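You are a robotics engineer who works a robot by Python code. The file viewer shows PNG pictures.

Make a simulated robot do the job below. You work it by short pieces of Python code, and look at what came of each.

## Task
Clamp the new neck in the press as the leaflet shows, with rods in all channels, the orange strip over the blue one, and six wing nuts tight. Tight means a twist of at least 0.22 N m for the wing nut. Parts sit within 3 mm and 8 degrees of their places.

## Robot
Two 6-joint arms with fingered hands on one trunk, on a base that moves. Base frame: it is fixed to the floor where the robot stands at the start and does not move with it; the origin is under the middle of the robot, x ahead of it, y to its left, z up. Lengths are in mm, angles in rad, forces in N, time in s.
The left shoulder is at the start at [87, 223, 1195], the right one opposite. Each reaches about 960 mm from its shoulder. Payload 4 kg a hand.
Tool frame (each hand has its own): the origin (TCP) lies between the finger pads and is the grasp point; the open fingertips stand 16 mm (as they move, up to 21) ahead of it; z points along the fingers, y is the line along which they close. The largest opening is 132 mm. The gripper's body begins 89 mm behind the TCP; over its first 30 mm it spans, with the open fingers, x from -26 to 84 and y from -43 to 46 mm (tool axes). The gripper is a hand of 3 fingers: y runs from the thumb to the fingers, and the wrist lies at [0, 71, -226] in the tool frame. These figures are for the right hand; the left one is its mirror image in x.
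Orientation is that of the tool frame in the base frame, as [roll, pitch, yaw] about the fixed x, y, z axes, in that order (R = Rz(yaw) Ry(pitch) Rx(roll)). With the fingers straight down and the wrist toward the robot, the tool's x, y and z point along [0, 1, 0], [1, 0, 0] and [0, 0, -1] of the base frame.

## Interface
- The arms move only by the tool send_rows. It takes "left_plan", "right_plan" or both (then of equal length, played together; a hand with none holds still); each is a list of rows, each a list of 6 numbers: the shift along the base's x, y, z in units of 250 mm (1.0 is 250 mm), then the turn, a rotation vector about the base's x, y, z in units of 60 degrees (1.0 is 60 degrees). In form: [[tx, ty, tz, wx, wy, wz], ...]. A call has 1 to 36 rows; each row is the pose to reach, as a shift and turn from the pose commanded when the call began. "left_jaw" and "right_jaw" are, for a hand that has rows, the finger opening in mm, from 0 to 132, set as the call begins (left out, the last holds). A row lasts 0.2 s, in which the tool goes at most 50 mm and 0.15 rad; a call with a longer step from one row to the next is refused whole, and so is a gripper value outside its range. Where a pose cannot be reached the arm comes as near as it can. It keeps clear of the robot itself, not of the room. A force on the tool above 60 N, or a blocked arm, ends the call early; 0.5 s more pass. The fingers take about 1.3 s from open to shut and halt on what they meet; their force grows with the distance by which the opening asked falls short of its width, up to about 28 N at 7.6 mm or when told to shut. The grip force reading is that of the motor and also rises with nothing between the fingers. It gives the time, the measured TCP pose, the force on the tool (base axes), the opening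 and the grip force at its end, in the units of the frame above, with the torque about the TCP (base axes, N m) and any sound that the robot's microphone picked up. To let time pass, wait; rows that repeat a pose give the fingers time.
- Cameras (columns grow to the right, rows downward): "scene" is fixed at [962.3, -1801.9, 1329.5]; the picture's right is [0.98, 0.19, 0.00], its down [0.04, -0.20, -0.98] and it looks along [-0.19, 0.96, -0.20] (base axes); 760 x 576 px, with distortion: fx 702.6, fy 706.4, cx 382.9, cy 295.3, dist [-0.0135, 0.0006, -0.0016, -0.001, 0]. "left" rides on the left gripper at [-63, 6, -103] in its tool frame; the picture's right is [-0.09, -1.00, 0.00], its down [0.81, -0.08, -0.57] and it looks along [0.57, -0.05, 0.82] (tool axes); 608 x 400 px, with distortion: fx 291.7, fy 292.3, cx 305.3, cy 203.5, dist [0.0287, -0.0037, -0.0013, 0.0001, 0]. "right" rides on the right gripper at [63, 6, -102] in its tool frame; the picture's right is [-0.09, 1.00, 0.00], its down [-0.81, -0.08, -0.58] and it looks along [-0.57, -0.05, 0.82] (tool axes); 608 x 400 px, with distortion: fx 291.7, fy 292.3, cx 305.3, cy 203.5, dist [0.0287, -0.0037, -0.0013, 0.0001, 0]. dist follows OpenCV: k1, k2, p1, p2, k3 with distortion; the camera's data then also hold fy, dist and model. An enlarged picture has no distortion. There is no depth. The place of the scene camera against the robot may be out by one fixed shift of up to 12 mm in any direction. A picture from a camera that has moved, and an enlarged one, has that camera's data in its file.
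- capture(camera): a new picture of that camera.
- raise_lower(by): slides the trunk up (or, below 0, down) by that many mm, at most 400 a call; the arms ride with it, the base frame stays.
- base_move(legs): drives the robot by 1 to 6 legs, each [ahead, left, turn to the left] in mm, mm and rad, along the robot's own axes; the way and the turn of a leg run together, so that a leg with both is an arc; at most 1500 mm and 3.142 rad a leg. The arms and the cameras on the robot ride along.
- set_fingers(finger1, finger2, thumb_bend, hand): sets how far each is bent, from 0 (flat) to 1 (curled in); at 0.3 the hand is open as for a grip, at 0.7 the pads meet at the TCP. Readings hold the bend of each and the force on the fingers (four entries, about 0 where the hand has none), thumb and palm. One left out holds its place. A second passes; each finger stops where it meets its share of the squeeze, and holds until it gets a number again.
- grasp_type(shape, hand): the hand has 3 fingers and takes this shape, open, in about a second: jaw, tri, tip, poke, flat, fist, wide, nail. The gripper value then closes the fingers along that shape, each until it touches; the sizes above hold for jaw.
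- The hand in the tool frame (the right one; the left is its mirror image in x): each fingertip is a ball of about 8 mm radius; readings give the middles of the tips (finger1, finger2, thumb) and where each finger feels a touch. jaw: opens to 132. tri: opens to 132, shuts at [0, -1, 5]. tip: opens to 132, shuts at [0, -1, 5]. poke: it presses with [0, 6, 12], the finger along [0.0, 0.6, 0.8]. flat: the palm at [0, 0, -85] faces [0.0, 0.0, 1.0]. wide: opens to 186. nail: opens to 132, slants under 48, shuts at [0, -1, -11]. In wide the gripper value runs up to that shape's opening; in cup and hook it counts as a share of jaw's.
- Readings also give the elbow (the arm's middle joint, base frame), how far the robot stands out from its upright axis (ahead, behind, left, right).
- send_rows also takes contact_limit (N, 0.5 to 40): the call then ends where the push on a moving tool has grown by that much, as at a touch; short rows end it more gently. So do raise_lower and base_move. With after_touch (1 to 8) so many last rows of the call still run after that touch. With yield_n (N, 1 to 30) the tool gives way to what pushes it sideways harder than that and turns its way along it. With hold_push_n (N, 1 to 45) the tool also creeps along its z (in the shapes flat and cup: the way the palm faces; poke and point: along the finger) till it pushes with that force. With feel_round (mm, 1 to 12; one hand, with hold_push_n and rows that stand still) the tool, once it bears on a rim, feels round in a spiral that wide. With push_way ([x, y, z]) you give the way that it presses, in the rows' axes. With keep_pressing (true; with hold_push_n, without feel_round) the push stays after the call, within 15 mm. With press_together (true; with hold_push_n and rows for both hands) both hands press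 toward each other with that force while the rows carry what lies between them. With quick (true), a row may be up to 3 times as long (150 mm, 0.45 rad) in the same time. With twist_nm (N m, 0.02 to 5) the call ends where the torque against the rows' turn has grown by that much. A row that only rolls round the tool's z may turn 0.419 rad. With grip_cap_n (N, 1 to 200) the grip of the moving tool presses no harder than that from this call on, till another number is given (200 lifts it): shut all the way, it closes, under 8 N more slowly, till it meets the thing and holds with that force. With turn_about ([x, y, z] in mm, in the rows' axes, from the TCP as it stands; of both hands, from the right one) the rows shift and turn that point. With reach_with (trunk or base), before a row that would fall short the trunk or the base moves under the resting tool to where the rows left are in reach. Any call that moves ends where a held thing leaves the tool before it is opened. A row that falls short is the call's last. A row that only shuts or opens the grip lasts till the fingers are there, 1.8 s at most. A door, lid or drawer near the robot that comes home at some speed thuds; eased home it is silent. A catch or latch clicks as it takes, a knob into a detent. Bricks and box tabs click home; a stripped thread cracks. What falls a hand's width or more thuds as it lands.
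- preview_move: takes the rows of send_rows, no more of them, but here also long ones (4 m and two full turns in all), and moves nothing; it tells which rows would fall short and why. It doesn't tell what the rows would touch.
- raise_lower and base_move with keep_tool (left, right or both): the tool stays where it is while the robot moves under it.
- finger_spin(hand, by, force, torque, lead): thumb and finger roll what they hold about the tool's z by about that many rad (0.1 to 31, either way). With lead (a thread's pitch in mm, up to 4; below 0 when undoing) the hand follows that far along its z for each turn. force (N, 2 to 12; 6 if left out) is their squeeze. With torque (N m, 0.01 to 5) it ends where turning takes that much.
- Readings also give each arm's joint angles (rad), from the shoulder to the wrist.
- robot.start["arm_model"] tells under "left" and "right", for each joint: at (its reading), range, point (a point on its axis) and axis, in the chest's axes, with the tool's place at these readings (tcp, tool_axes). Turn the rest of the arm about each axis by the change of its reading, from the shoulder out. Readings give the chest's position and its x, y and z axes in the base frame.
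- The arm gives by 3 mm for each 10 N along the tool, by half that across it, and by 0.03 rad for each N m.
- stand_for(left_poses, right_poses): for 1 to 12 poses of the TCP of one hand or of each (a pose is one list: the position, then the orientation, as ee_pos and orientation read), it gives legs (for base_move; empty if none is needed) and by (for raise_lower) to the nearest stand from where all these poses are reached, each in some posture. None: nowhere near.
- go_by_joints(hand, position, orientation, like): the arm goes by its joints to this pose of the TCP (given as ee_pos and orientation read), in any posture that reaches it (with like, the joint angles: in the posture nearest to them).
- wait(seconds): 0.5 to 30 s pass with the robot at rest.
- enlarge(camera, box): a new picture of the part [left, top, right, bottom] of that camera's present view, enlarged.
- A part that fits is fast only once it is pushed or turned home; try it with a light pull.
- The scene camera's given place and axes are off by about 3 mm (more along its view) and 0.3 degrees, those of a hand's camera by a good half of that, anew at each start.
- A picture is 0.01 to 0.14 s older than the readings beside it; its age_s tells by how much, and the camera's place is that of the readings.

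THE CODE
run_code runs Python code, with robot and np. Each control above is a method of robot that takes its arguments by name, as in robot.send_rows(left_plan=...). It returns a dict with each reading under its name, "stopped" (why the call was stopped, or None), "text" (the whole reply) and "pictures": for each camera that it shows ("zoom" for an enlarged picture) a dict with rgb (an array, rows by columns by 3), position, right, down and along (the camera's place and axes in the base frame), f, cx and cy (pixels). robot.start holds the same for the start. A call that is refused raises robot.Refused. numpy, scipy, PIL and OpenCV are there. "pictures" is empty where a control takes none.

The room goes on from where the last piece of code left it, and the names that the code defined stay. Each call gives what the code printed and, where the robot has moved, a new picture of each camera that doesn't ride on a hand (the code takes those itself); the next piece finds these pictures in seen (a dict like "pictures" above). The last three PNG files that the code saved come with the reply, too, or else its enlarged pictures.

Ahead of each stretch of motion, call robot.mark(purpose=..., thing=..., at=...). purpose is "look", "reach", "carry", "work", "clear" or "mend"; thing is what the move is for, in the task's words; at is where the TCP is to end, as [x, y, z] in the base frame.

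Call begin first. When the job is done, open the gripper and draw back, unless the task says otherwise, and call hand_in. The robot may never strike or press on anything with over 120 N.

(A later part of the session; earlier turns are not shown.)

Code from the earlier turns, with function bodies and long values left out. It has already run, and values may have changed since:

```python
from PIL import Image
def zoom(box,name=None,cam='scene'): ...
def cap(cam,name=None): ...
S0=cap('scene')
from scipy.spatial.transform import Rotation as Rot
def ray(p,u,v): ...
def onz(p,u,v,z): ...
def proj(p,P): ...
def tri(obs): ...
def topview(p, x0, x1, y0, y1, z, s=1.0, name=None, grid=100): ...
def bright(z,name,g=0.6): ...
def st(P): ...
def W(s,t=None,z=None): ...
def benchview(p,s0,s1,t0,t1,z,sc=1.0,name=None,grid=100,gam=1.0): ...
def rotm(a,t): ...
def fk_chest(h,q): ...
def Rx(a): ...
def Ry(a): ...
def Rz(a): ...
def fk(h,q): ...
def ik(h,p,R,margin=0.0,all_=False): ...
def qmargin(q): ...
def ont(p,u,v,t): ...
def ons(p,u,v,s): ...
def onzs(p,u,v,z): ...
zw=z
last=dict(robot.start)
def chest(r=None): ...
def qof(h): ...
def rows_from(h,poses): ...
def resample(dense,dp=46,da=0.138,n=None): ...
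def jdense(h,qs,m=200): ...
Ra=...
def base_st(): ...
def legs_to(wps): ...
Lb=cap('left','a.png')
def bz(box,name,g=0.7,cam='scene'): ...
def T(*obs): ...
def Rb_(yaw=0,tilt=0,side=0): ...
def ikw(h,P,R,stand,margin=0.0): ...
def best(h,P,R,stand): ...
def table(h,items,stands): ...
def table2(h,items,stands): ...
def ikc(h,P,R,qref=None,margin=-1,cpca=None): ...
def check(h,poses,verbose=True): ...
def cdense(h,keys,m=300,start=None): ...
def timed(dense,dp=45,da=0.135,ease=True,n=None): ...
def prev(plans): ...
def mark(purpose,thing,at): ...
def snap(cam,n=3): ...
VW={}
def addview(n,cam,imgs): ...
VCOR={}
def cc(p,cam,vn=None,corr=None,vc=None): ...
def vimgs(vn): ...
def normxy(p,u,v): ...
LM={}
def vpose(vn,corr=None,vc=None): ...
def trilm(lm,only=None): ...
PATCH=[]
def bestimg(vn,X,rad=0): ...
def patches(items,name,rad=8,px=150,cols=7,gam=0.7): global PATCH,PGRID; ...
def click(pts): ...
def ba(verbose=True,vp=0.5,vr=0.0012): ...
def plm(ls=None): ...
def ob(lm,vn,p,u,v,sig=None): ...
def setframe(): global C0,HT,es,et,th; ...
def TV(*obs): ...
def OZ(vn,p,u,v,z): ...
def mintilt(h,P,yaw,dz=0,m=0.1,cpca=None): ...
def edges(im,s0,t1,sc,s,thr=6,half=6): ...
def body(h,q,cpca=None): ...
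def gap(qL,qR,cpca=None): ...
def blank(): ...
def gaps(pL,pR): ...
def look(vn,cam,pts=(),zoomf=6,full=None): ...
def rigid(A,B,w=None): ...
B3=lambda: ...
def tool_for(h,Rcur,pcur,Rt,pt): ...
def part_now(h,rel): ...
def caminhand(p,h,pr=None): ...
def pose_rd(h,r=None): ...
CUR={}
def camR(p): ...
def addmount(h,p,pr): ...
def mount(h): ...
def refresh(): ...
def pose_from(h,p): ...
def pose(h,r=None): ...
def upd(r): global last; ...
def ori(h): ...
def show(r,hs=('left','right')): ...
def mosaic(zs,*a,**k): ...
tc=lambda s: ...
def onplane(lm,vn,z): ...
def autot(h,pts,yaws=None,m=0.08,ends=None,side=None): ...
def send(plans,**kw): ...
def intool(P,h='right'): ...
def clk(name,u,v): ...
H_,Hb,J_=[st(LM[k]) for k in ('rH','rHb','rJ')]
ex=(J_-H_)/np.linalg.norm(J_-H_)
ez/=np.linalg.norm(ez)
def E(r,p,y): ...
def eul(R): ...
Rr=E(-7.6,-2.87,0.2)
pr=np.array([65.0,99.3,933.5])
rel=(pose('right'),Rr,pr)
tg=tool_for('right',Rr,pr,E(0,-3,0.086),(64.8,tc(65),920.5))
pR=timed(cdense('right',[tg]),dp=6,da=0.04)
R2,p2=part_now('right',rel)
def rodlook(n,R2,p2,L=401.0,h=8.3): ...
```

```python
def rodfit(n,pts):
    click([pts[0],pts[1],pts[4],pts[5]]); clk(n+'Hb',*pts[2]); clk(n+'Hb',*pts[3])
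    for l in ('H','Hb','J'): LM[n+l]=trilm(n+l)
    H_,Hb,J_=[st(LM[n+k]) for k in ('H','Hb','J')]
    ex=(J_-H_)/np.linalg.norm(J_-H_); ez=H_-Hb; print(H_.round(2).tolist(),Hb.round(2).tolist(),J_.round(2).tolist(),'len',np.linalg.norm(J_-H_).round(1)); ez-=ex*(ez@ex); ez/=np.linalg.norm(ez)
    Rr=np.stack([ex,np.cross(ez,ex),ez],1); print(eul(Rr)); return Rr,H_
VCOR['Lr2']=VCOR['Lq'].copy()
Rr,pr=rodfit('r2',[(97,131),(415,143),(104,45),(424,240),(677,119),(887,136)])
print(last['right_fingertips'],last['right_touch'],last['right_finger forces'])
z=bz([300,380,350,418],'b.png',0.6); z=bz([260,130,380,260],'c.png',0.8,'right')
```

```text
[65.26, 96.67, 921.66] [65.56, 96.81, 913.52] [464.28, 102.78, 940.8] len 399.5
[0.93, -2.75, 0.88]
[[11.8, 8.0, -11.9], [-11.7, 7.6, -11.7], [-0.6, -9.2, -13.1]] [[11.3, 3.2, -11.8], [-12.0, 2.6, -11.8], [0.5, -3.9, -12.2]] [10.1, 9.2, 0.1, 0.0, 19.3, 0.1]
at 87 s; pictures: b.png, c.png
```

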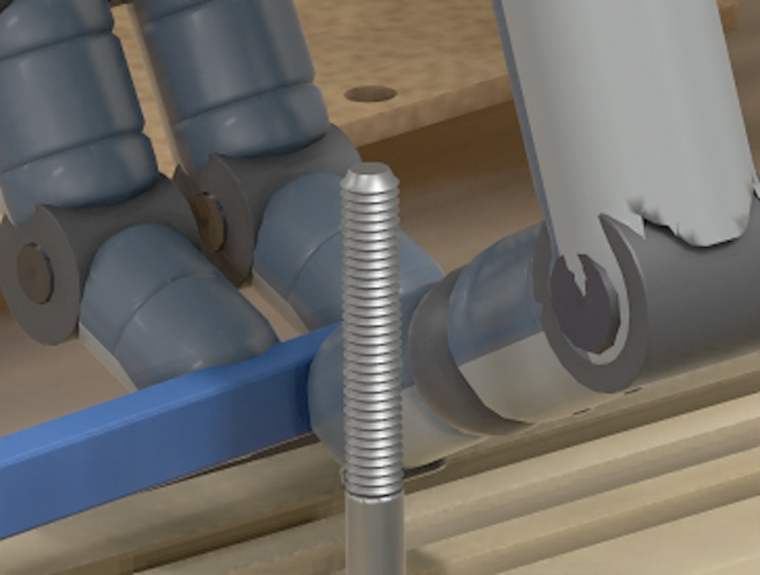

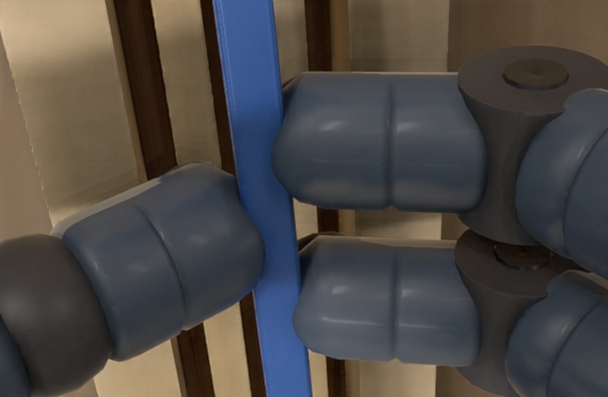

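```python
rel=(pose('right'),Rr,pr)
tg=tool_for('right',Rr,pr,E(0.9,-2.85,0.086),(64.3,tc(65),919.6)); print(st(tg[0]))
send({'right':timed(cdense('right',[tg]),n=2)})
R2,p2=part_now('right',rel); print(p2.round(2).tolist(),eul(R2))
VCOR['Lr3']=VCOR['Lq'].copy(); rodlook('r3',R2,p2,400)
```

```text
[312.2 101.5 917.1]
t 87.4 stopped: None base [ 581.7 -113.6] 0.1 chest z 1575.3
  right [311.79, 101.96, 917.59] yaw/tilt/side [-0.27, 7.33, 0.32] F [0.0, 0.3, -0.1] T [-0.04, -0.05, 0.0] w 1.6 gf 24.5 q [-1.23, 0.43, 0.0, 0.96, 0.53, -1.6, 1.2]
  >> ["right joints allow a turn about the tool's z of: [1.571, -4.363]"]
   miss right [-0.43, 0.45, 0.52] mrad [-3.5, -1.4, 2.4]
[63.87, 99.4, 919.78] [0.7, -2.93, 0.23]
at 87 s; pictures: scene, a.png
```

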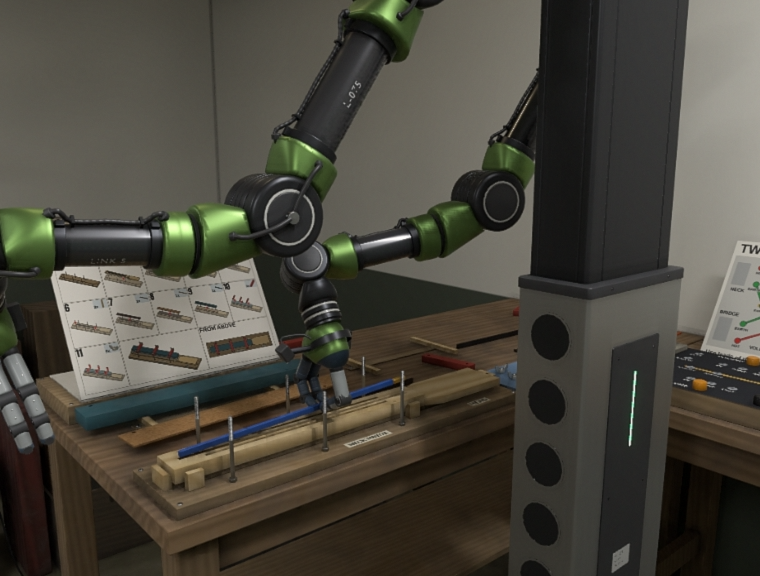

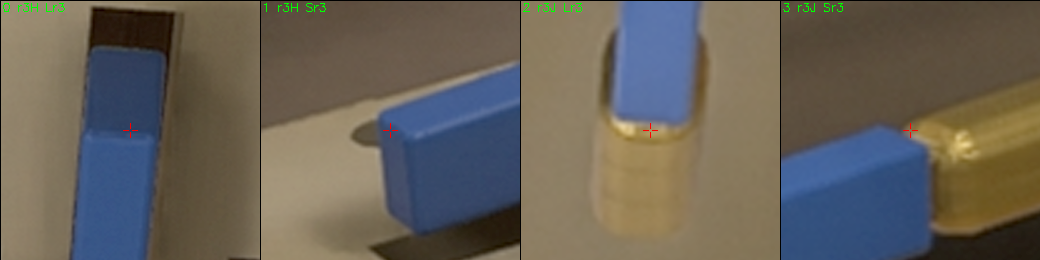

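```python
Rr,pr=rodfit('r3',[(119,135),(394,123),(127,49),(404,225),(654,123),(904,135)])
rel=(pose('right'),Rr,pr)
t1=tool_for('right',Rr,pr,E(eul(Rr)[0],-3.0,0.05),(63.9,tc(65)+0.1,pr[2]-1)); print(st(t1[0]))
pR=[t1]+[(t1[0]-[0,0,d],t1[1]) for d in (3,6,8.5,10)]
send({'right':pR},contact_limit=3)
R2,p2=part_now('right',rel); print(p2.round(2).tolist(),eul(R2))
VCOR['Lr4']=VCOR['Lq'].copy(); rodlook('r4',R2,p2,400)
z=bz([165,400,305,470],'b.png',0.6); z=bz([290,365,420,420],'c.png',0.6)
```

```text
[63.82, 98.59, 920.5] [64.28, 98.82, 912.03] [462.97, 101.28, 939.83] len 399.6
[1.53, -2.77, 0.39]
[311.9 101.5 917.6]
t 89.4 stopped: stopped in row 5 (right hand): the force on the tool changed by as much as was asked; the commanded pose now lies on the row's line, as far along as the tool got base [ 581.8 -113.6] 0.1 chest z 1575.3
  right [312.16, 101.72, 908.26] yaw/tilt/side [-0.76, 7.75, 0.8] F [1.0, 0.3, -0.5] T [-0.02, -0.08, 0.01] w 2.0 gf 24.0 q [-1.24, 0.44, 0.0, 0.92, 0.53, -1.56, 1.19]
  >> ["right joints allow a turn about the tool's z of: [1.571, -1.047]", "stopped in row 5 (right hand): the force on the tool changed by as much as was asked; the commanded pose now lies on the row's line, as far along as the tool got"]
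   miss right [0.27, 0.18, 0.68] mrad [7.4, -4.5, -3.7]
[64.15, 100.72, 909.06] [1.96, -3.26, -0.19]
at 89 s; pictures: scene, a.png, b.png, c.png
```

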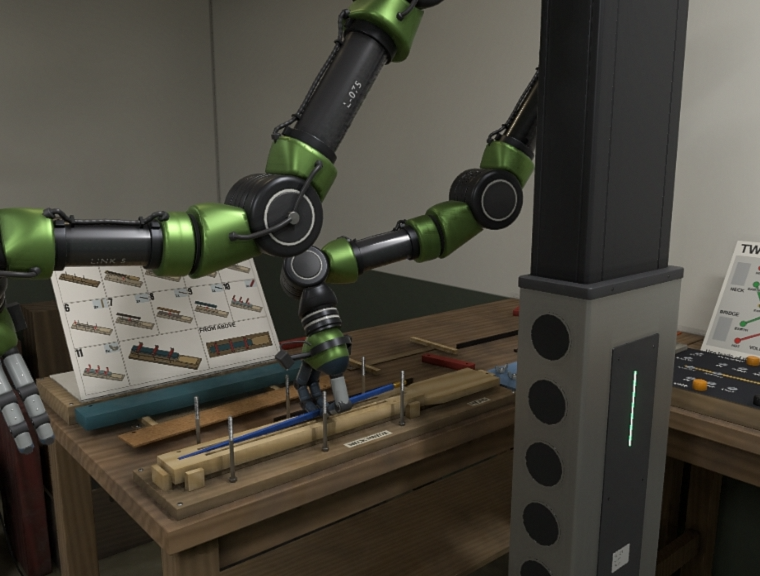

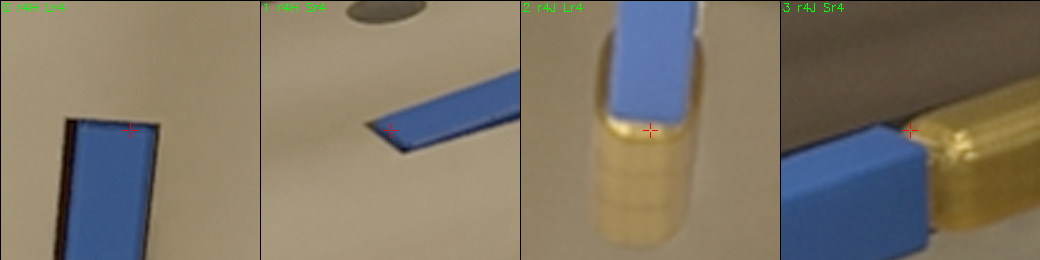

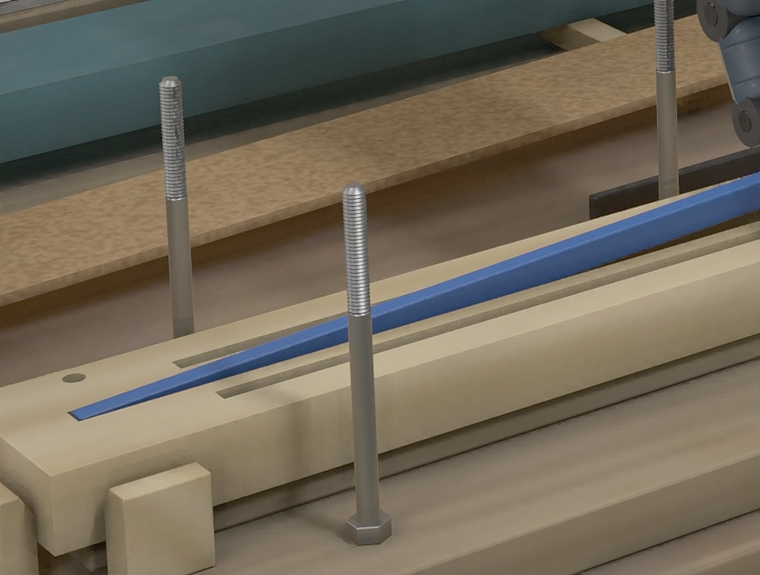

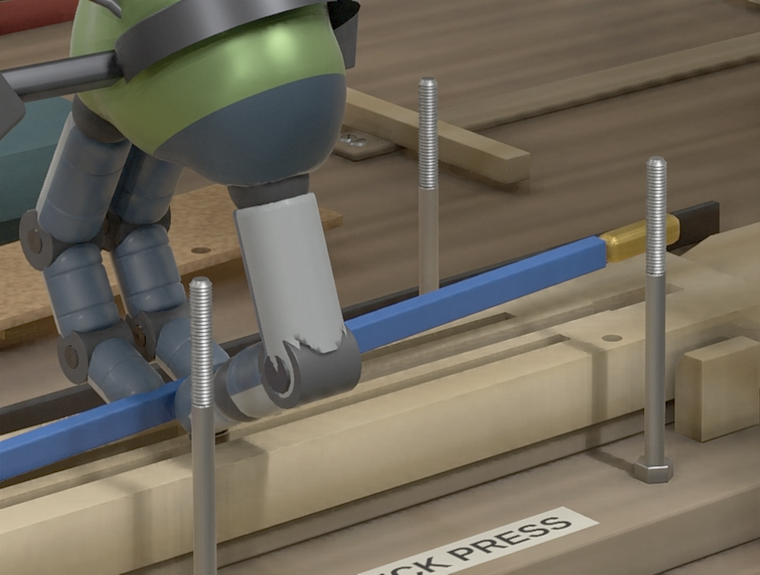

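```python
mark('clear','blue strip',W(312,101,935))
p,R=pose('right')
send({'right':[(p,R)]},right_jaw=12)
z=bz([290,365,420,420],'a.png',0.6); Image.fromarray(CUR['right'][0]['rgb']).save('b.png'); z=bz([235,200,345,400],'c.png',0.8,'left')
```

```text
t 90.8 stopped: None base [ 581.7 -113.6] 0.1 chest z 1575.3
  right [312.59, 101.73, 908.2] yaw/tilt/side [-0.8, 7.73, 0.76] F [-0.1, -0.6, 0.1] T [0.01, 0.01, 0.0] w 12.8 gf 0.1 q [-1.24, 0.44, 0.0, 0.92, 0.53, -1.56, 1.19]
  >> ["right joints allow a turn about the tool's z of: [1.571, -1.047]"]
   miss right [0.42, 0.0, -0.06] mrad [-0.4, 0.7, -0.5]
at 91 s; pictures: scene, a.png, b.png, c.png
```

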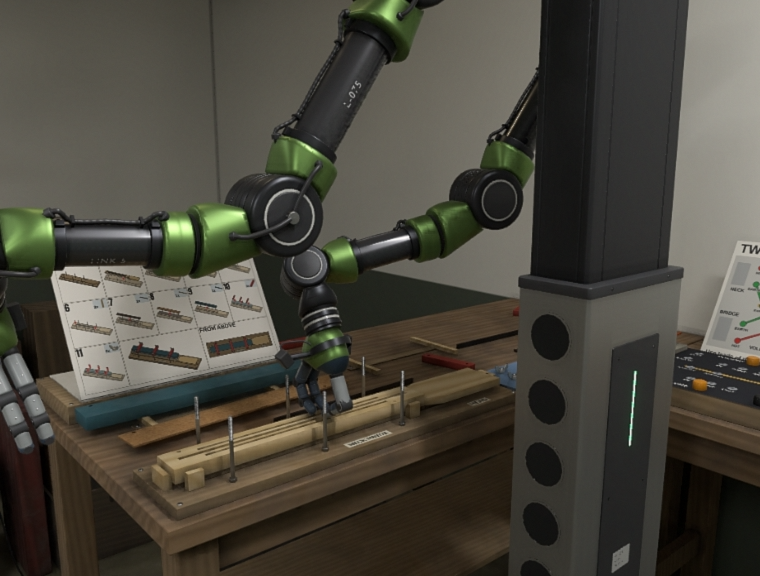

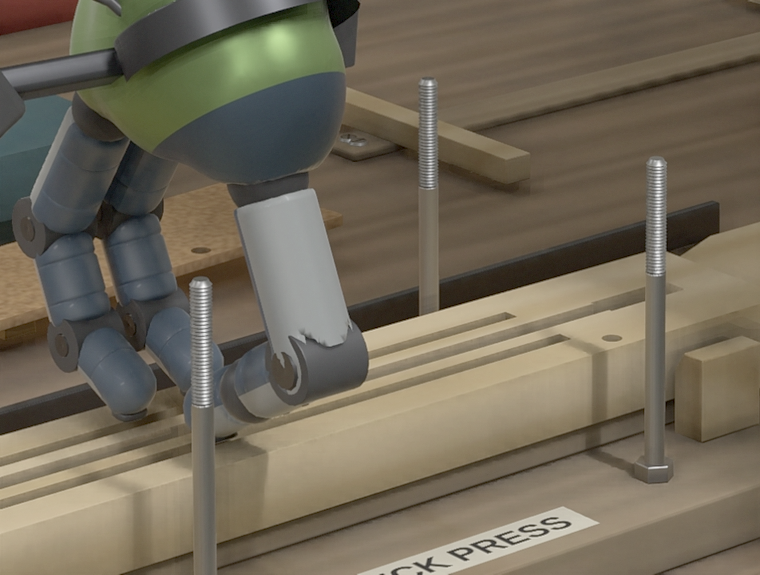

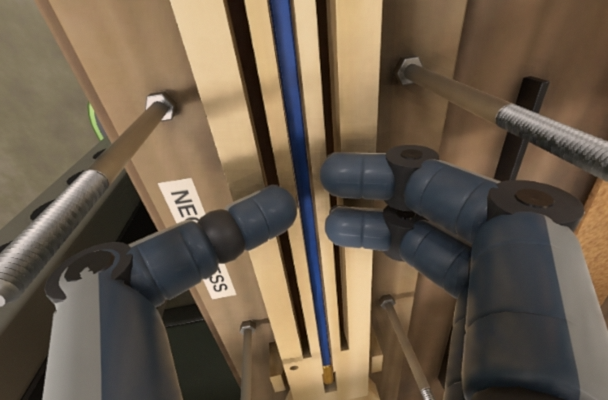

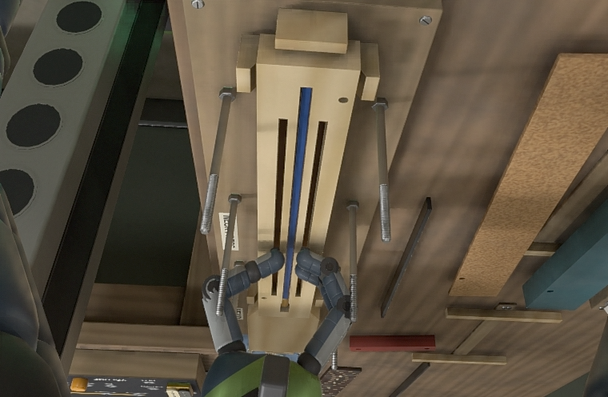

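```python
look('Rr','right',[W(480,100,905),W(265,100,905)]); 
for i,p in enumerate(VW['Rr']['imgs'][1:2]): bright(p,'c.png',0.7); zc=p
tmp=dict(orH=(1055,32,863),orT=(1430,55,863))
for k,v in tmp.items(): LM[k]=W(v)
patches([(l,v) for l in tmp for v in ('S','Re','Lb','La','Ra','Lk','Lq')],'a.png',rad=35,px=200,cols=5)
mosaic(vimgs('Lb'),850,1500,-300,300,863,1,'b.png',grid=50);
```

```text
at 91 s; pictures: c.png, a.png, b.png
```

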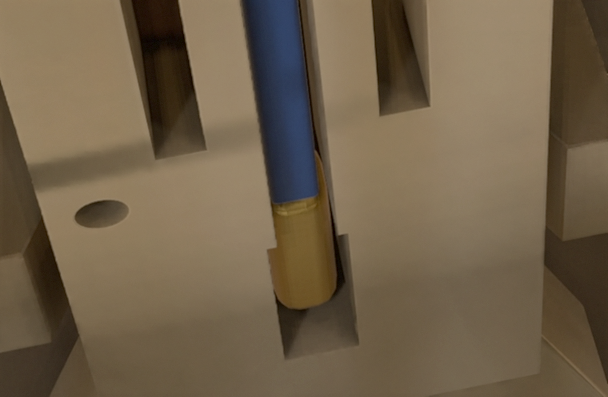

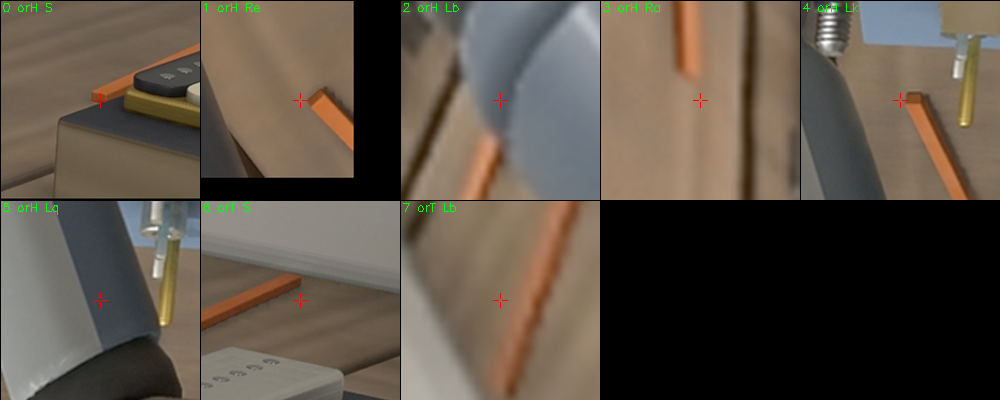

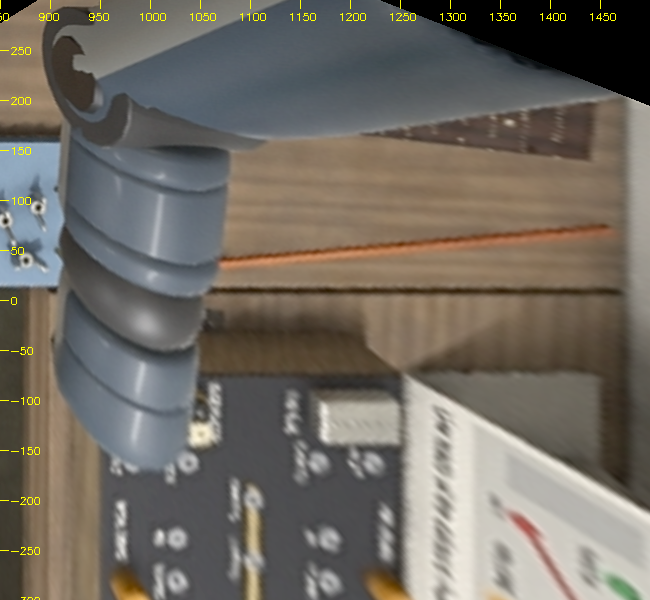

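```python
click([(99,94),(316,98),(914,101),(296,277),(503,394)])
for l in ('orH','orT'): LM[l]=trilm(l)
plm(['orH','orT']); print(onplane('orT','S',863),onplane('orT','Lb',863))
print('blue top at junction',ons(cc(zc,'right','Rr'),295,201,463.6))
print('wiring leaflet corners',TV(('Lb',Lb,318,310),('S',zw,652,32)),TV(('Lb',Lb,403,266),('S',zw,539,362)))
print('board corner',TV(('S',zw,245,415),('Ra',Ra,173,100)))
```

```text
orH [1061.5, 36.47, 862.31]; orT [1460.29, 71.84, 862.8]; 
[1459.9   71.6  863. ] [1459.7   72.1  863. ]
blue top at junction [463.6  99.9 905.7]
wiring leaflet corners ([1401.19, -73.95, 1123.63], [1.31, 1.31]) ([1246.96, -75.19, 875.53], [11.61, 11.61])
board corner ([923.62, -33.55, 899.97], [0.78, 0.78])
at 91 s; pictures: none, as the robot has not moved
```

```python
oH,oT=st(LM['orH']),st(LM['orT']); od=(oT-oH)/np.linalg.norm(oT-oH); oy=np.rad2deg(np.arctan2(od[1],od[0])); OG=oH+248.5*od; print(OG,oy)
keys=[(W(313,101,935),Rb_(0,3))]+autot('right',[(318,102,985),(370,135,1010),(520,240,1000),(750,340,960),(1020,290,935),(1240,125,912)],[0,0,0,0,2,4])+[(W(OG[0],OG[1]+0.5,888),Rb_(oy,0))]
pR=timed(cdense('right',keys),dp=47); check('right',pR); gaps([],pR)
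mark('reach','orange strip',W(OG[0],OG[1],862))
if prev({'right':pR}):
    send({'right':pR},right_jaw=17)
    Rs=CUR['right'][0]; Image.fromarray(Rs['rgb']).save('a.png'); addview('Rs','right',[Rs]+snap('right'))
    mosaic(vimgs('Rs'),1240,1480,30,95,863,0.22,'b.png',grid=10);
```

```text
[1309.    58.4  862.6] 5.069339215957492
    (318, 102, 985) 0.0    (370, 135, 1010) 12.0    (520, 240, 1000) 27.0    (750, 340, 960) 25.0    (1020, 290, 935) 16.0    (1240, 125, 912) 0.0
  right: 29 rows, min margin 0.06 at 16, max dq 0.22, elbow z>= 1200, end q [1.26, 0.52, 0.0, 0.68, -0.68, -1.43, -1.17]
  arm gap 106 at 1
every row is in reach
t 97.9 stopped: None base [ 581.8 -113.7] 0.1 chest z 1574.8
  right [1310.19, 60.57, 887.23] yaw/tilt/side [4.82, -0.08, -0.29] F [0.4, -0.8, -0.1] T [0.03, 0.01, 0.02] w 16.7 gf 0.1 q [1.26, 0.52, 0.0, 0.7, -0.68, -1.45, -1.18]
  >> ["right joints allow a turn about the tool's z of: [0.349, -1.571]"]
   miss right [1.16, 1.65, -0.77] mrad [-1.8, 4.9, -4.3]
snap 4.5 s
at 98 s; pictures: scene, a.png, b.png
```

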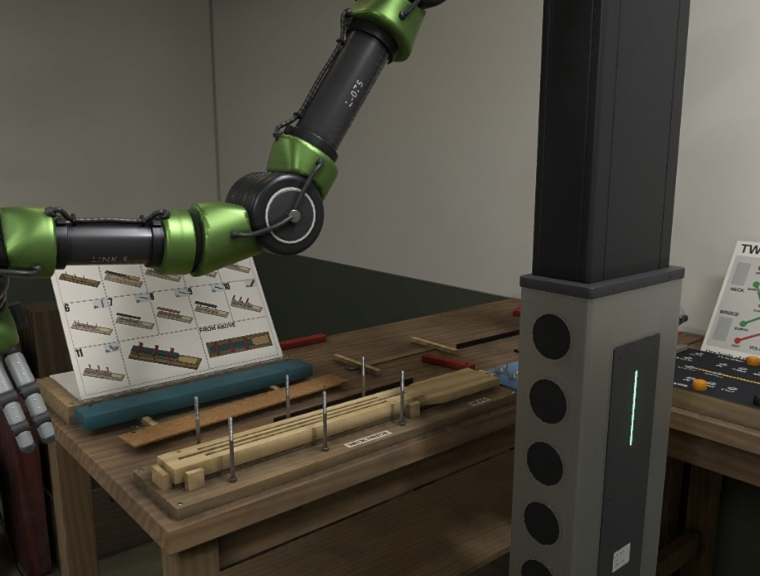

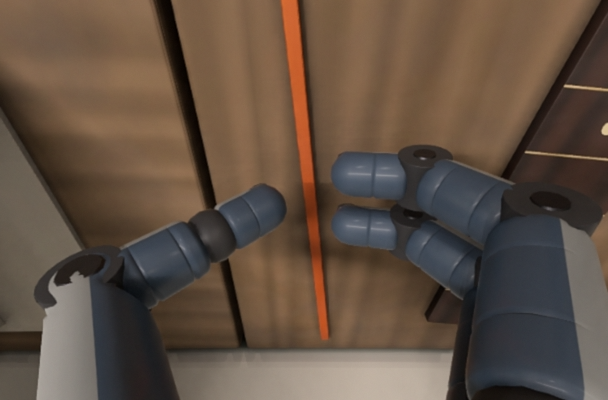

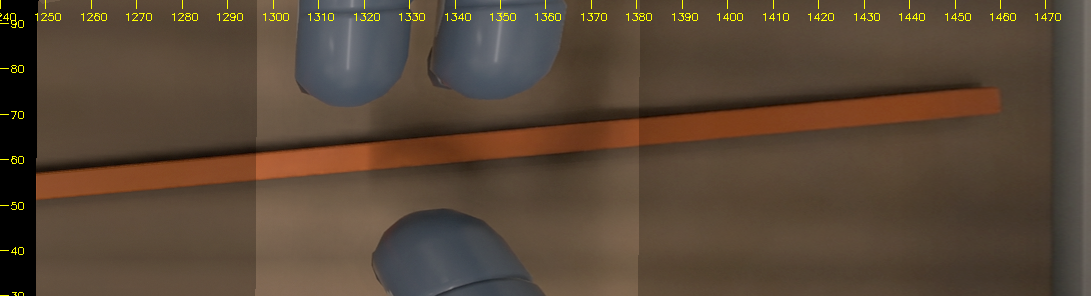

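```python
r=upd(robot.raise_lower(by=-20)); show(r,('right',))
t0_=(W(1309,59.9,865),Rb_(oy,0))
pR=[t0_]+[(t0_[0]-[0,0,d],t0_[1]) for d in (3,6,9)]
check('right',pR)
send({'right':pR},contact_limit=3)
print(last['right_finger forces'],last.get('right_touch'),last['right_fingertips'])
z=bz([240,120,400,260],'a.png',0.8,'right')
```

```text
t 98.9 stopped: None base [ 581.7 -113.6] 0.1 chest z 1553.7
  right [1311.03, 59.64, 867.44] yaw/tilt/side [4.9, -0.14, -0.31] F [-0.3, 0.1, 1.3] T [0.0, -0.02, 0.0] w 16.7 gf 0.0 q [1.26, 0.52, 0.0, 0.7, -0.68, -1.45, -1.18]
  right: 4 rows, min margin 0.57 at 0, max dq 0.03, elbow z>= 1247, end q [1.26, 0.54, 0.0, 0.62, -0.69, -1.4, -1.14]
t 100.5 stopped: stopped in row 4 (right hand): the force on the tool changed by as much as was asked; the commanded pose now lies on the row's line, as far along as the tool got base [ 581.7 -113.6] 0.1 chest z 1553.7
  right [1306.94, 59.39, 857.78] yaw/tilt/side [5.34, 0.13, 0.0] F [0.3, -0.9, 0.6] T [0.01, -0.0, 0.0] w 17.4 gf 0.1 q [1.25, 0.52, 0.0, 0.67, -0.68, -1.42, -1.16]
  >> ["right joints allow a turn about the tool's z of: [0.349, -1.571]", "stopped in row 4 (right hand): the force on the tool changed by as much as was asked; the commanded pose now lies on the row's line, as far along as the tool got"]
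   miss right [-2.06, -0.51, 1.78] mrad [2.2, 0.1, 4.8]
[0.0, 0.0, 0.0, 0.1, 0.7, 0.1] [None, None, [0.1, -17.0, -2.6]] [[12.4, 16.7, -10.1], [-12.1, 15.9, -11.5], [-0.1, -17.0, -11.6]]
at 100 s; pictures: scene, a.png
```

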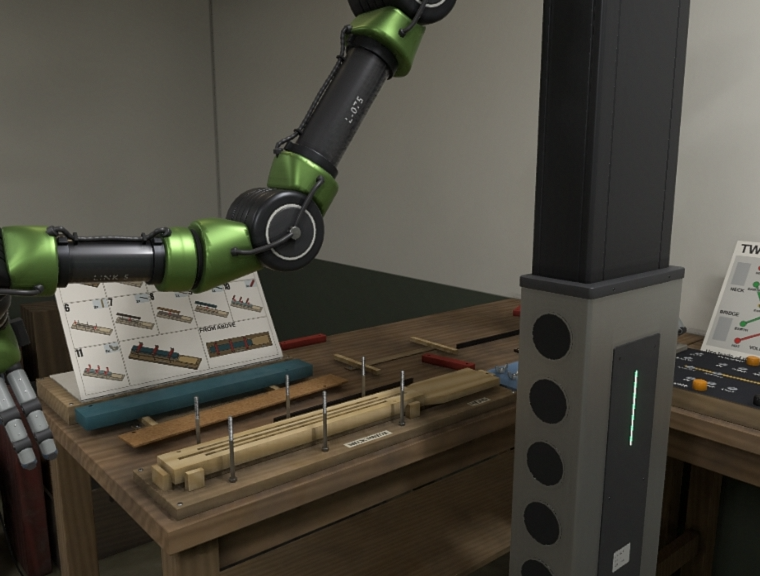

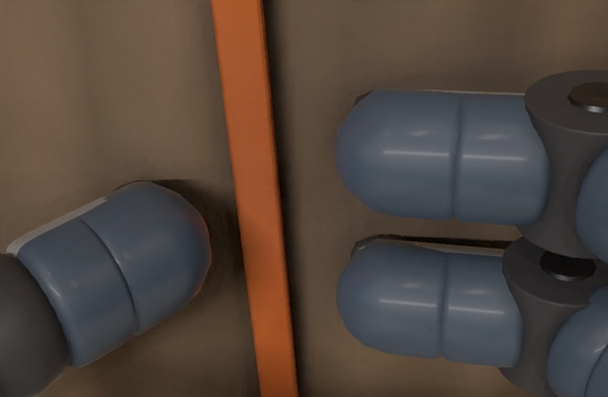

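```python
p,R=pose('right')
send({'right':[(p,R)]*3},right_jaw=0,grip_cap_n=5,hold_push_n=3)
print(last['right_finger forces'],last.get('right_touch'),last['right_fingertips'])
z=bz([240,120,400,260],'a.png',0.8,'right'); gp_or=pose('right')
mark('carry','orange strip',W(310,100,908))
p,R=pose('right')
send({'right':[(p+[0,0,d],R) for d in (8,16,24)]})
print(last['right_finger forces'],last.get('right_touch'),last['right_fingertips'])
z=bz([240,120,400,260],'b.png',0.8,'right'); Image.fromarray(CUR['right'][0]['rgb']).save('c.png')
```

```text
t 102.0 stopped: None base [ 581.7 -113.6] 0.1 chest z 1553.8
  right [1306.88, 59.61, 857.79] yaw/tilt/side [5.41, 0.15, 0.08] F [-0.0, 1.1, 1.7] T [-0.02, -0.02, 0.02] w 0.8 gf 5.2 q [1.25, 0.52, 0.0, 0.66, -0.69, -1.41, -1.16]
  >> ["right joints allow a turn about the tool's z of: [0.349, -1.571]"]
   miss right [-0.06, 0.22, 0.01] mrad [0.5, -1.3, 1.2]
[0.2, 3.4, 0.0, 0.0, 2.7, 0.0] [None, [-10.0, 0.8, -3.8], [-0.5, -4.6, -4.7]] [[11.2, 6.1, -11.8], [-12.2, 7.3, -11.1], [0.3, -8.2, -13.4]]
t 103.0 stopped: None base [ 581.8 -113.7] 0.1 chest z 1553.8
  right [1306.85, 60.85, 882.79] yaw/tilt/side [5.41, 0.12, 0.02] F [0.2, 0.2, 0.0] T [-0.01, -0.02, 0.02] w 0.2 gf 4.8 q [1.25, 0.46, 0.0, 0.84, -0.68, -1.5, -1.23]
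  >> ["right joints allow a turn about the tool's z of: [0.698, -1.571]"]
   miss right [-0.04, 1.23, 1.0] mrad [-0.7, 1.0, 0.0]
[0.2, 2.3, 0.1, 0.0, 2.4, 0.0] [None, [-8.5, 1.5, -3.7], [-3.8, -4.6, -4.0]] [[11.2, 6.1, -11.8], [-12.2, 5.4, -10.8], [0.3, -8.2, -13.4]]
at 103 s; pictures: scene, a.png, b.png, c.png
```

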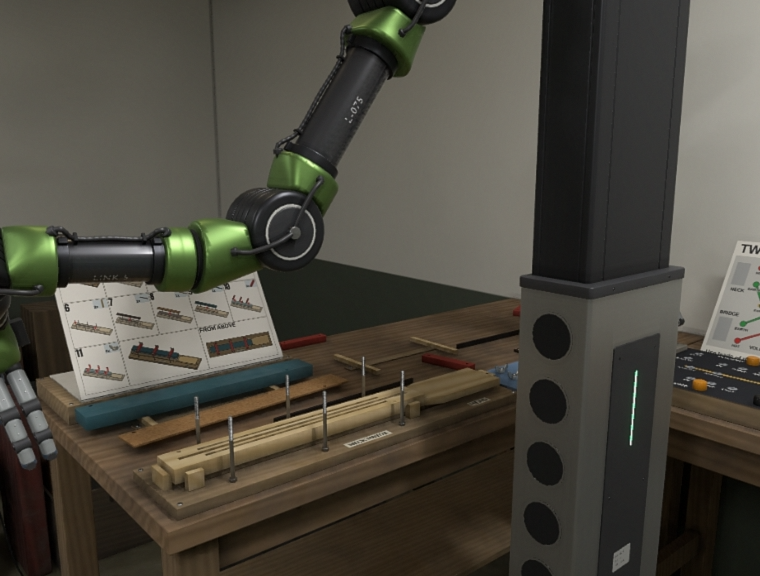

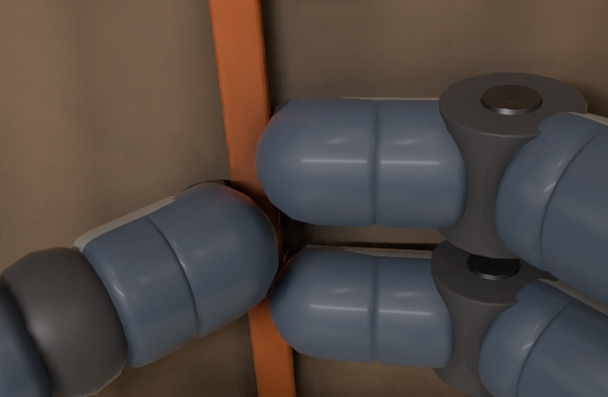

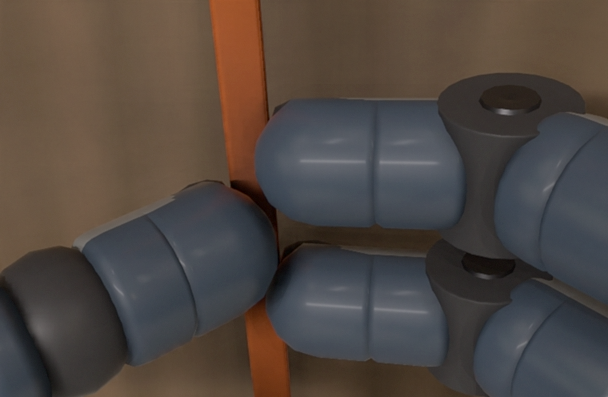

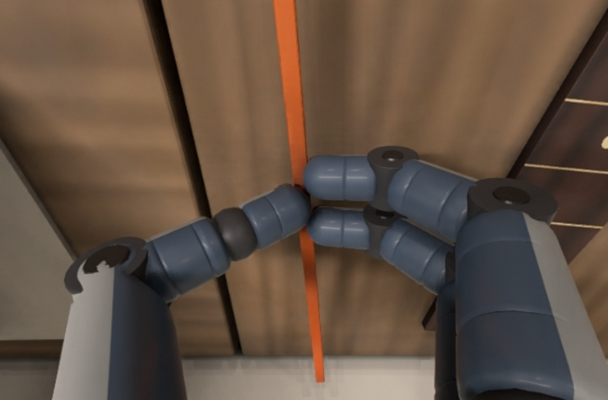

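```python
def rel_pts(h,g,pts):
    "points fixed to the tool since pose g -> where they are now"
    p,R=pose(h); return [R@g[1].T@(X-g[0])+p for X in pts]
LM['o1H'],LM['o1T']=rel_pts('right',gp_or,[LM['orH']+W(0,1,0)-W(0,0,0),LM['orT']+W(0,1,0)-W(0,0,0)]); plm(['o1H','o1T'])
look('Ro1','right',[LM['o1T']]); look('So1','scene',[LM['o1T'],LM['o1H']]); look('Lo1','left',[LM['o1H']])
patches([('o1T','Ro1'),('o1T','So1'),('o1H','So1'),('o1H','Lo1')],'a.png',rad=20,px=260,cols=4)
```

```text
o1H [1061.47, 38.7, 887.57]; o1T [1460.26, 74.09, 887.63];
at 103 s; pictures: a.png
```

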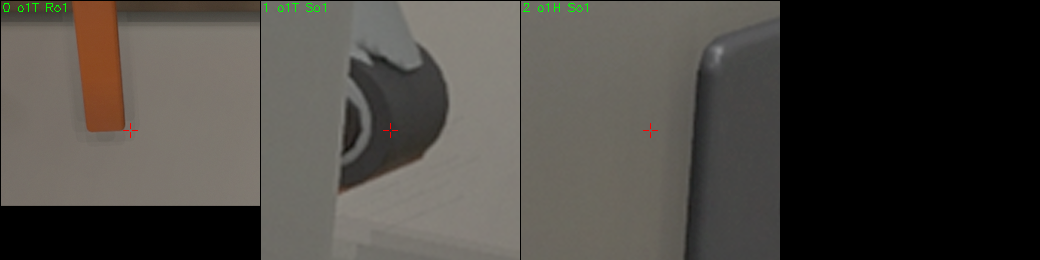

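```python
keys=autot('right',[(1290,75,915),(1220,140,935),(1020,290,945),(750,345,975),(520,245,1012),(365,135,1018),(316,102,995)],[5,4,3,2,1.75,1.75,1.75])+[(W(313,100.5,965),Rb_(1.75,0)),(W(312,100.5,932),Rb_(1.75,0))]
pR=timed(cdense('right',keys),dp=42,da=0.11); check('right',pR); gaps([],pR)
if prev({'right':pR}):
    send({'right':pR}); print(last['right_finger forces'],last['right_touch'])
    Image.fromarray(CUR['right'][0]['rgb']).save('a.png'); z=bz([235,200,345,400],'b.png',0.8,'left')
```

```text
(1290, 75, 915) 0.0    (1220, 140, 935) 0.0    (1020, 290, 945) 23.0    (750, 345, 975) 31.0    (520, 245, 1012) 41.0    (365, 135, 1018) 24.0    (316, 102, 995) 4.0
  right: 33 rows, min margin 0.05 at 6, max dq 0.16, elbow z>= 1178, end q [-1.18, 0.45, 0.0, 1.01, 0.64, -1.75, 1.17]
  arm gap 77 at 28
every row is in reach
t 111.1 stopped: None base [ 581.7 -113.6] 0.1 chest z 1553.3
  right [311.79, 100.28, 930.18] yaw/tilt/side [1.41, 0.2, -0.06] F [0.1, -0.6, -0.2] T [-0.03, 0.0, -0.01] w 0.0 gf 5.2 q [-1.18, 0.44, 0.0, 1.02, 0.64, -1.74, 1.18]
  >> ["right joints allow a turn about the tool's z of: [1.745, -4.189]"]
   miss right [-0.21, -0.22, -1.82] mrad [3.4, 1.1, -6.0]
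Traceback (most recent call last):
  File "code81", line 5, in <module>
    send({'right':pR}); print(last['right_finger forces'],last['right_touch'])
                                                          ~~~~^^^^^^^^^^^^^^^
KeyError: 'right_touch'
at 111 s; pictures: scene
```

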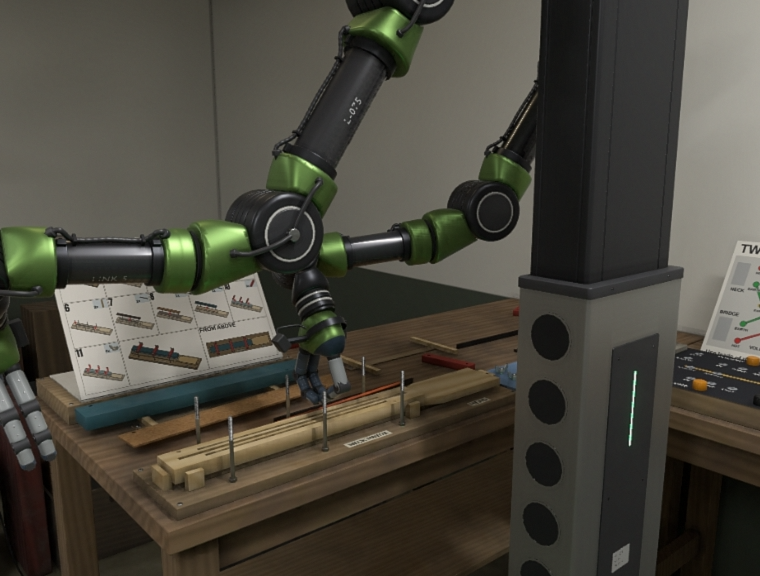

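```python
print(last['text'][-600:])
Image.fromarray(CUR['right'][0]['rgb']).save('a.png'); zl=bz([280,270,460,400],'b.png',0.8,'left'); zs2=bz([270,330,460,450],'c.png',0.7)
```

```text
right_bend: [0.76, 0.76, 0.61]
right_finger forces: [0.0, 0.0, 0.0, 0.1, 0.1, 0.1]
right_fingertips: [[11.9, 3.9, -10.7], [-12.1, 2.9, -10.8], [0.0, -4.7, -13.0]]
right_joint angles: [-1.183, 0.442, 0.0, 1.025, 0.637, -1.744, 1.178]
right_elbow: [901.0, -550.9, 1230.6]
right joints allow a turn about the tool's z of: [1.745, -4.189]
trunk travel left (down, up): [-806.0, 34.0]
robot x, y, heading: [993.2, -681.4, 2.472]
stands out: [345.0, 290.0, 830.0, 311.0]
chest position: [989.0, -681.4, 1553.3]
chest axes: [[-0.7826, 0.6226, -0.0011], [-0.6226, -0.7826, -0.0026], [-0.0025, -0.0014, 1.0]]
at 111 s; pictures: a.png, b.png, c.png
```

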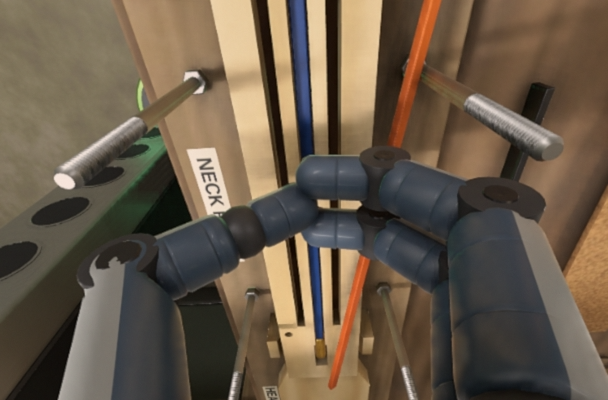

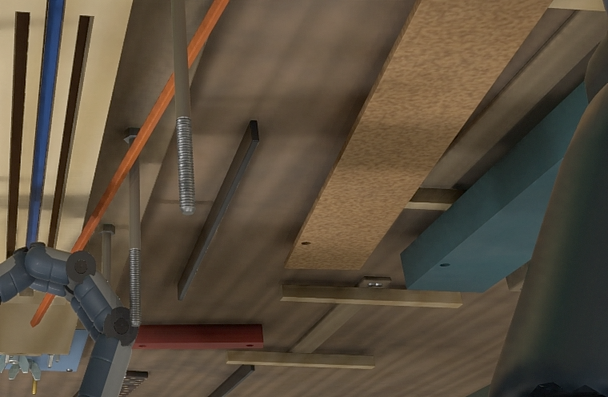

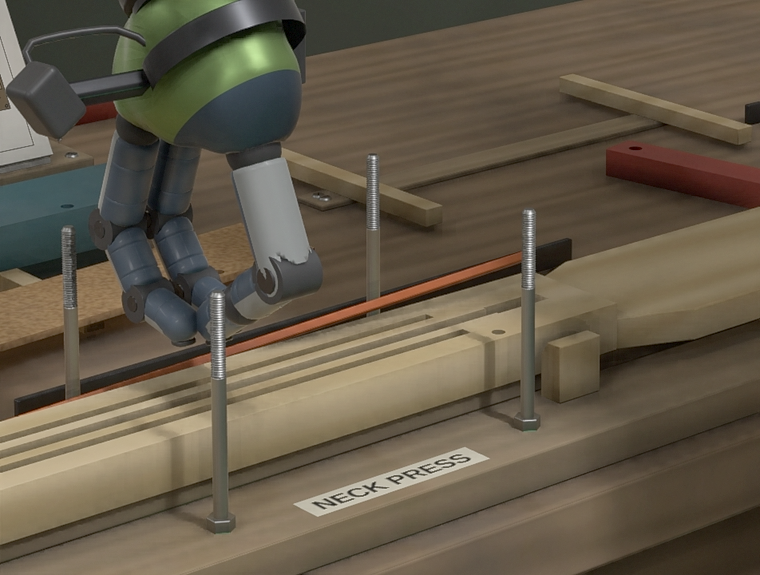

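```python
addview('Lt','left',[CUR['left'][0],zl]); addview('Rt','right',[CUR['right'][0]]); addview('St','scene',[S0,zs2])
zl2_=bz([285,200,405,400],'a.png',0.8,'left'); VW['Lt']['imgs'].append(zl2_)
zr2_=bz([300,280,450,400],'b.png',0.8,'right'); zr3_=bz([340,0,490,150],'c.png',0.8,'right'); VW['Rt']['imgs']+=[zr2_,zr3_]
```

```text
at 111 s; pictures: a.png, b.png, c.png
```

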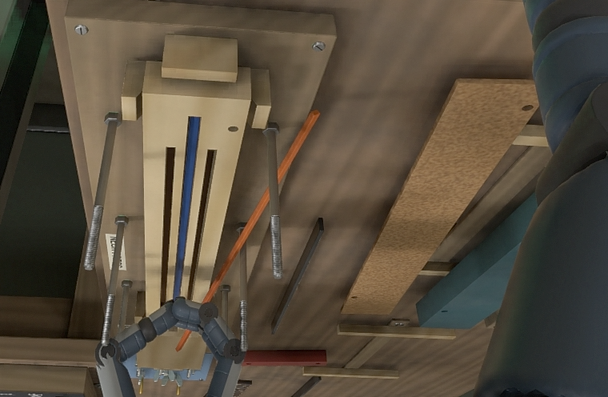

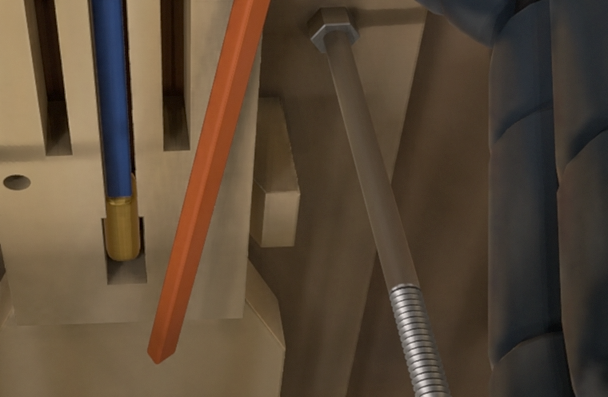

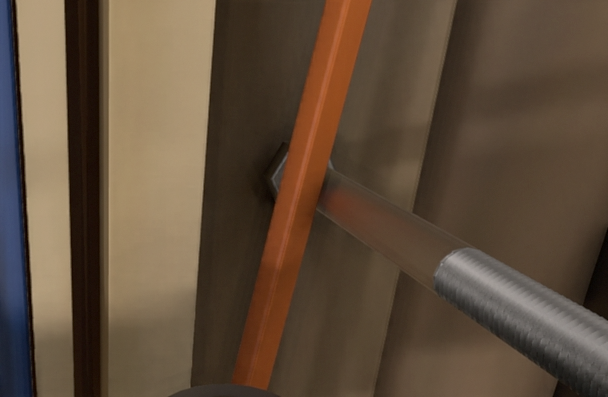

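```python
print('head end',TV(('Rt',zr2_,160,357),('Lt',zl,36,322)))
def plane(vn,p,a,b,p2=None):
    q=cc(p,VW[vn]['cam'],vn); o,d1=ray(q,*a); _,d2=ray(cc(p2,VW[vn]['cam'],vn) if p2 is not None else q,*b); n=np.cross(d1,d2); return o,n/np.linalg.norm(n)
def line(pls):
    N=np.array([n for o,n in pls]); b=np.array([n@o for o,n in pls]); d=np.linalg.svd(N)[2][-1]
    X=np.linalg.lstsq(np.vstack([N,d]),np.r_[b,0],rcond=None)[0]; P=st(X); D=B3().T@d; D/=D[0]
    return lambda s:P+(s-P[0])*D
ln=line([plane('Rt',zr2_,(160,357),(347,0),zr3_),plane('Lt',zl2_,(317,113),(180,348)),plane('St',zs2,(260,340),(520,258))])
for s in (80,120,279,330,380,440,475): print(ln(s))
o,d=ray(cc(zl2_,'left','Lt'),317,111); k=[(np.linalg.norm(np.cross(W(ln(s))-o,d)),s) for s in np.arange(50,150,0.5)]; print(min(k))
look('Rt','right',[W(ln(465))]); bright(VW['Rt']['imgs'][-1],'a.png',0.7)
look('Lt','left',[W(ln(min(k)[1]))]); bright(VW['Lt']['imgs'][-1],'b.png',0.7)
z=zoom([355,368,415,400]); bright(z,'c.png',0.6)
```

```text
head end ([490.39, 107.4, 928.08], [0.36, 0.36])
[ 80.  179.9 880.2]
[120.  173.  884.7]
[279.  145.3 902.5]
[330.  136.4 908.3]
[380.  127.7 913.9]
[440.  117.2 920.6]
[475.  111.1 924.6]
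(np.float64(0.17832591264576975), np.float64(94.0))
at 111 s; pictures: a.png, b.png, c.png
```

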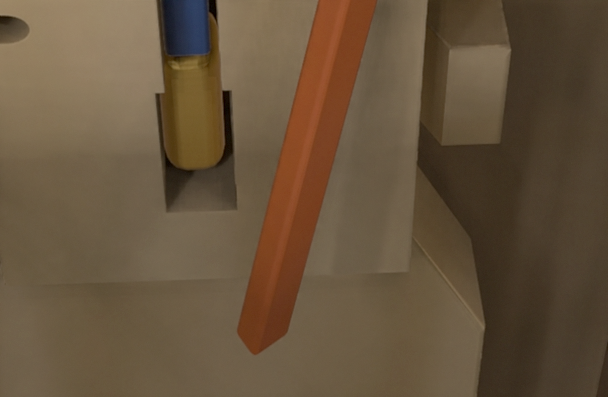

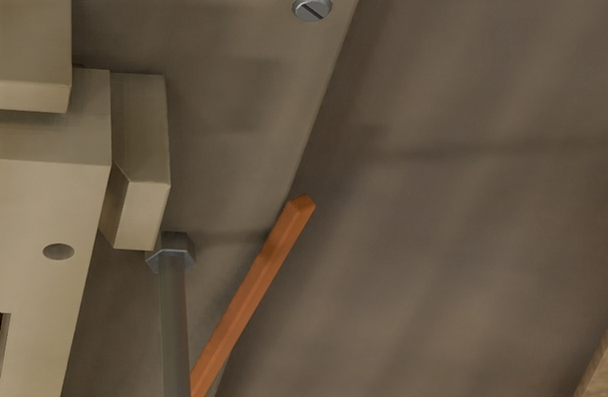

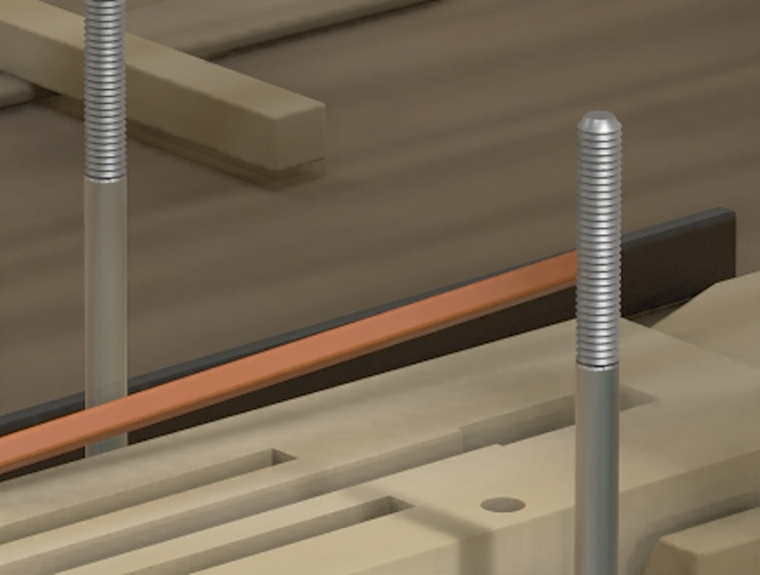

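```python
d_=ln(381)-ln(380); d_/=np.linalg.norm(d_)
n_=np.array([0,np.sin(np.deg2rad(36.5)),np.cos(np.deg2rad(36.5))]); n_-=d_*(n_@d_); n_/=np.linalg.norm(n_)
RG=B3()@np.stack([d_,np.cross(-n_,d_),-n_],1)
Cg=ln(368); TG=W(Cg)-RG@np.array([0,-0.5,5.0])
qb=ikc('right',TG-RG[:,2]*105,RG,np.array([-1,0.3,0,1.2,-0.3,-1.6,-2.])); qg=ikc('right',TG,RG,qb); print(qb.round(2).tolist(),qg.round(2).tolist(),st(TG),st(TG-RG[:,2]*105))
mark('mend','orange strip',TG)
keys=[(W(316,100,965),Rb_(1,0)),(W(335,108,1000),Rb_(0,8))]
pR=timed(cdense('right',keys),dp=40); check('right',pR)
send({'right':pR})
r=upd(robot.grasp_type(shape='jaw',hand='right'))
dR,Q=jdense('right',[qb]); pR=timed(dR); check('right',pR); gaps([],pR)
for p,R in pR[::2]: print(st(p),'low',min(st(p+R@np.array(v))[2] for v in ([0,-20,13],[12,20,13],[-12,20,13],[0,-60,-30],[0,60,-30],[84,6,-89])).round())
```

```text
[-0.97, 0.44, 0.0, 1.23, -0.11, -1.73, -2.02] [-1.07, 0.37, 0.0, 1.09, -0.1, -1.54, -1.89] [368.  132.3 916.9] [ 369.3  194.5 1001.4]
  right: 4 rows, min margin 0.09 at 3, max dq 0.16, elbow z>= 1211, end q [-1.21, 0.32, 0.0, 1.43, 0.55, -1.91, 1.35]
t 112.4 stopped: None base [ 581.8 -113.7] 0.1 chest z 1553.3
  right [337.59, 107.3, 1002.87] yaw/tilt/side [0.23, 7.81, -0.01] F [-0.1, 0.0, 0.2] T [0.01, -0.0, 0.01] w 0.0 gf 5.1 q [-1.21, 0.32, 0.0, 1.44, 0.56, -1.92, 1.36]
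  >> ["right joints allow a turn about the tool's z of: [1.571, -0.175]"]
   miss right [2.59, -0.7, 2.87] mrad [-3.3, 0.2, 4.1]
  right: 24 rows, min margin 0.09 at 0, max dq 0.15, elbow z>= 1210, end q [-0.97, 0.43, 0.0, 1.24, -0.11, -1.74, -2.02]
  arm gap 78 at 3
[ 330.   114.4 1001.9] low 986.0
[ 306.   134.7 1001.5] low 984.0
[ 285.2  149.5 1004. ] low 986.0
[ 269.1  159.1 1007.8] low 988.0
[ 258.7  164.  1011.6] low 991.0
[ 255.   165.5 1014.3] low 993.0
[ 258.5  165.2 1015.2] low 993.0
[ 269.1  164.7 1014.1] low 991.0
[ 286.7  166.  1011.3] low 989.0
[ 310.5  170.6 1007.6] low 985.0
[ 339.2  179.8 1003.8] low 981.0
[ 366.4  192.  1001.5] low 979.0
at 115 s; pictures: scene
```

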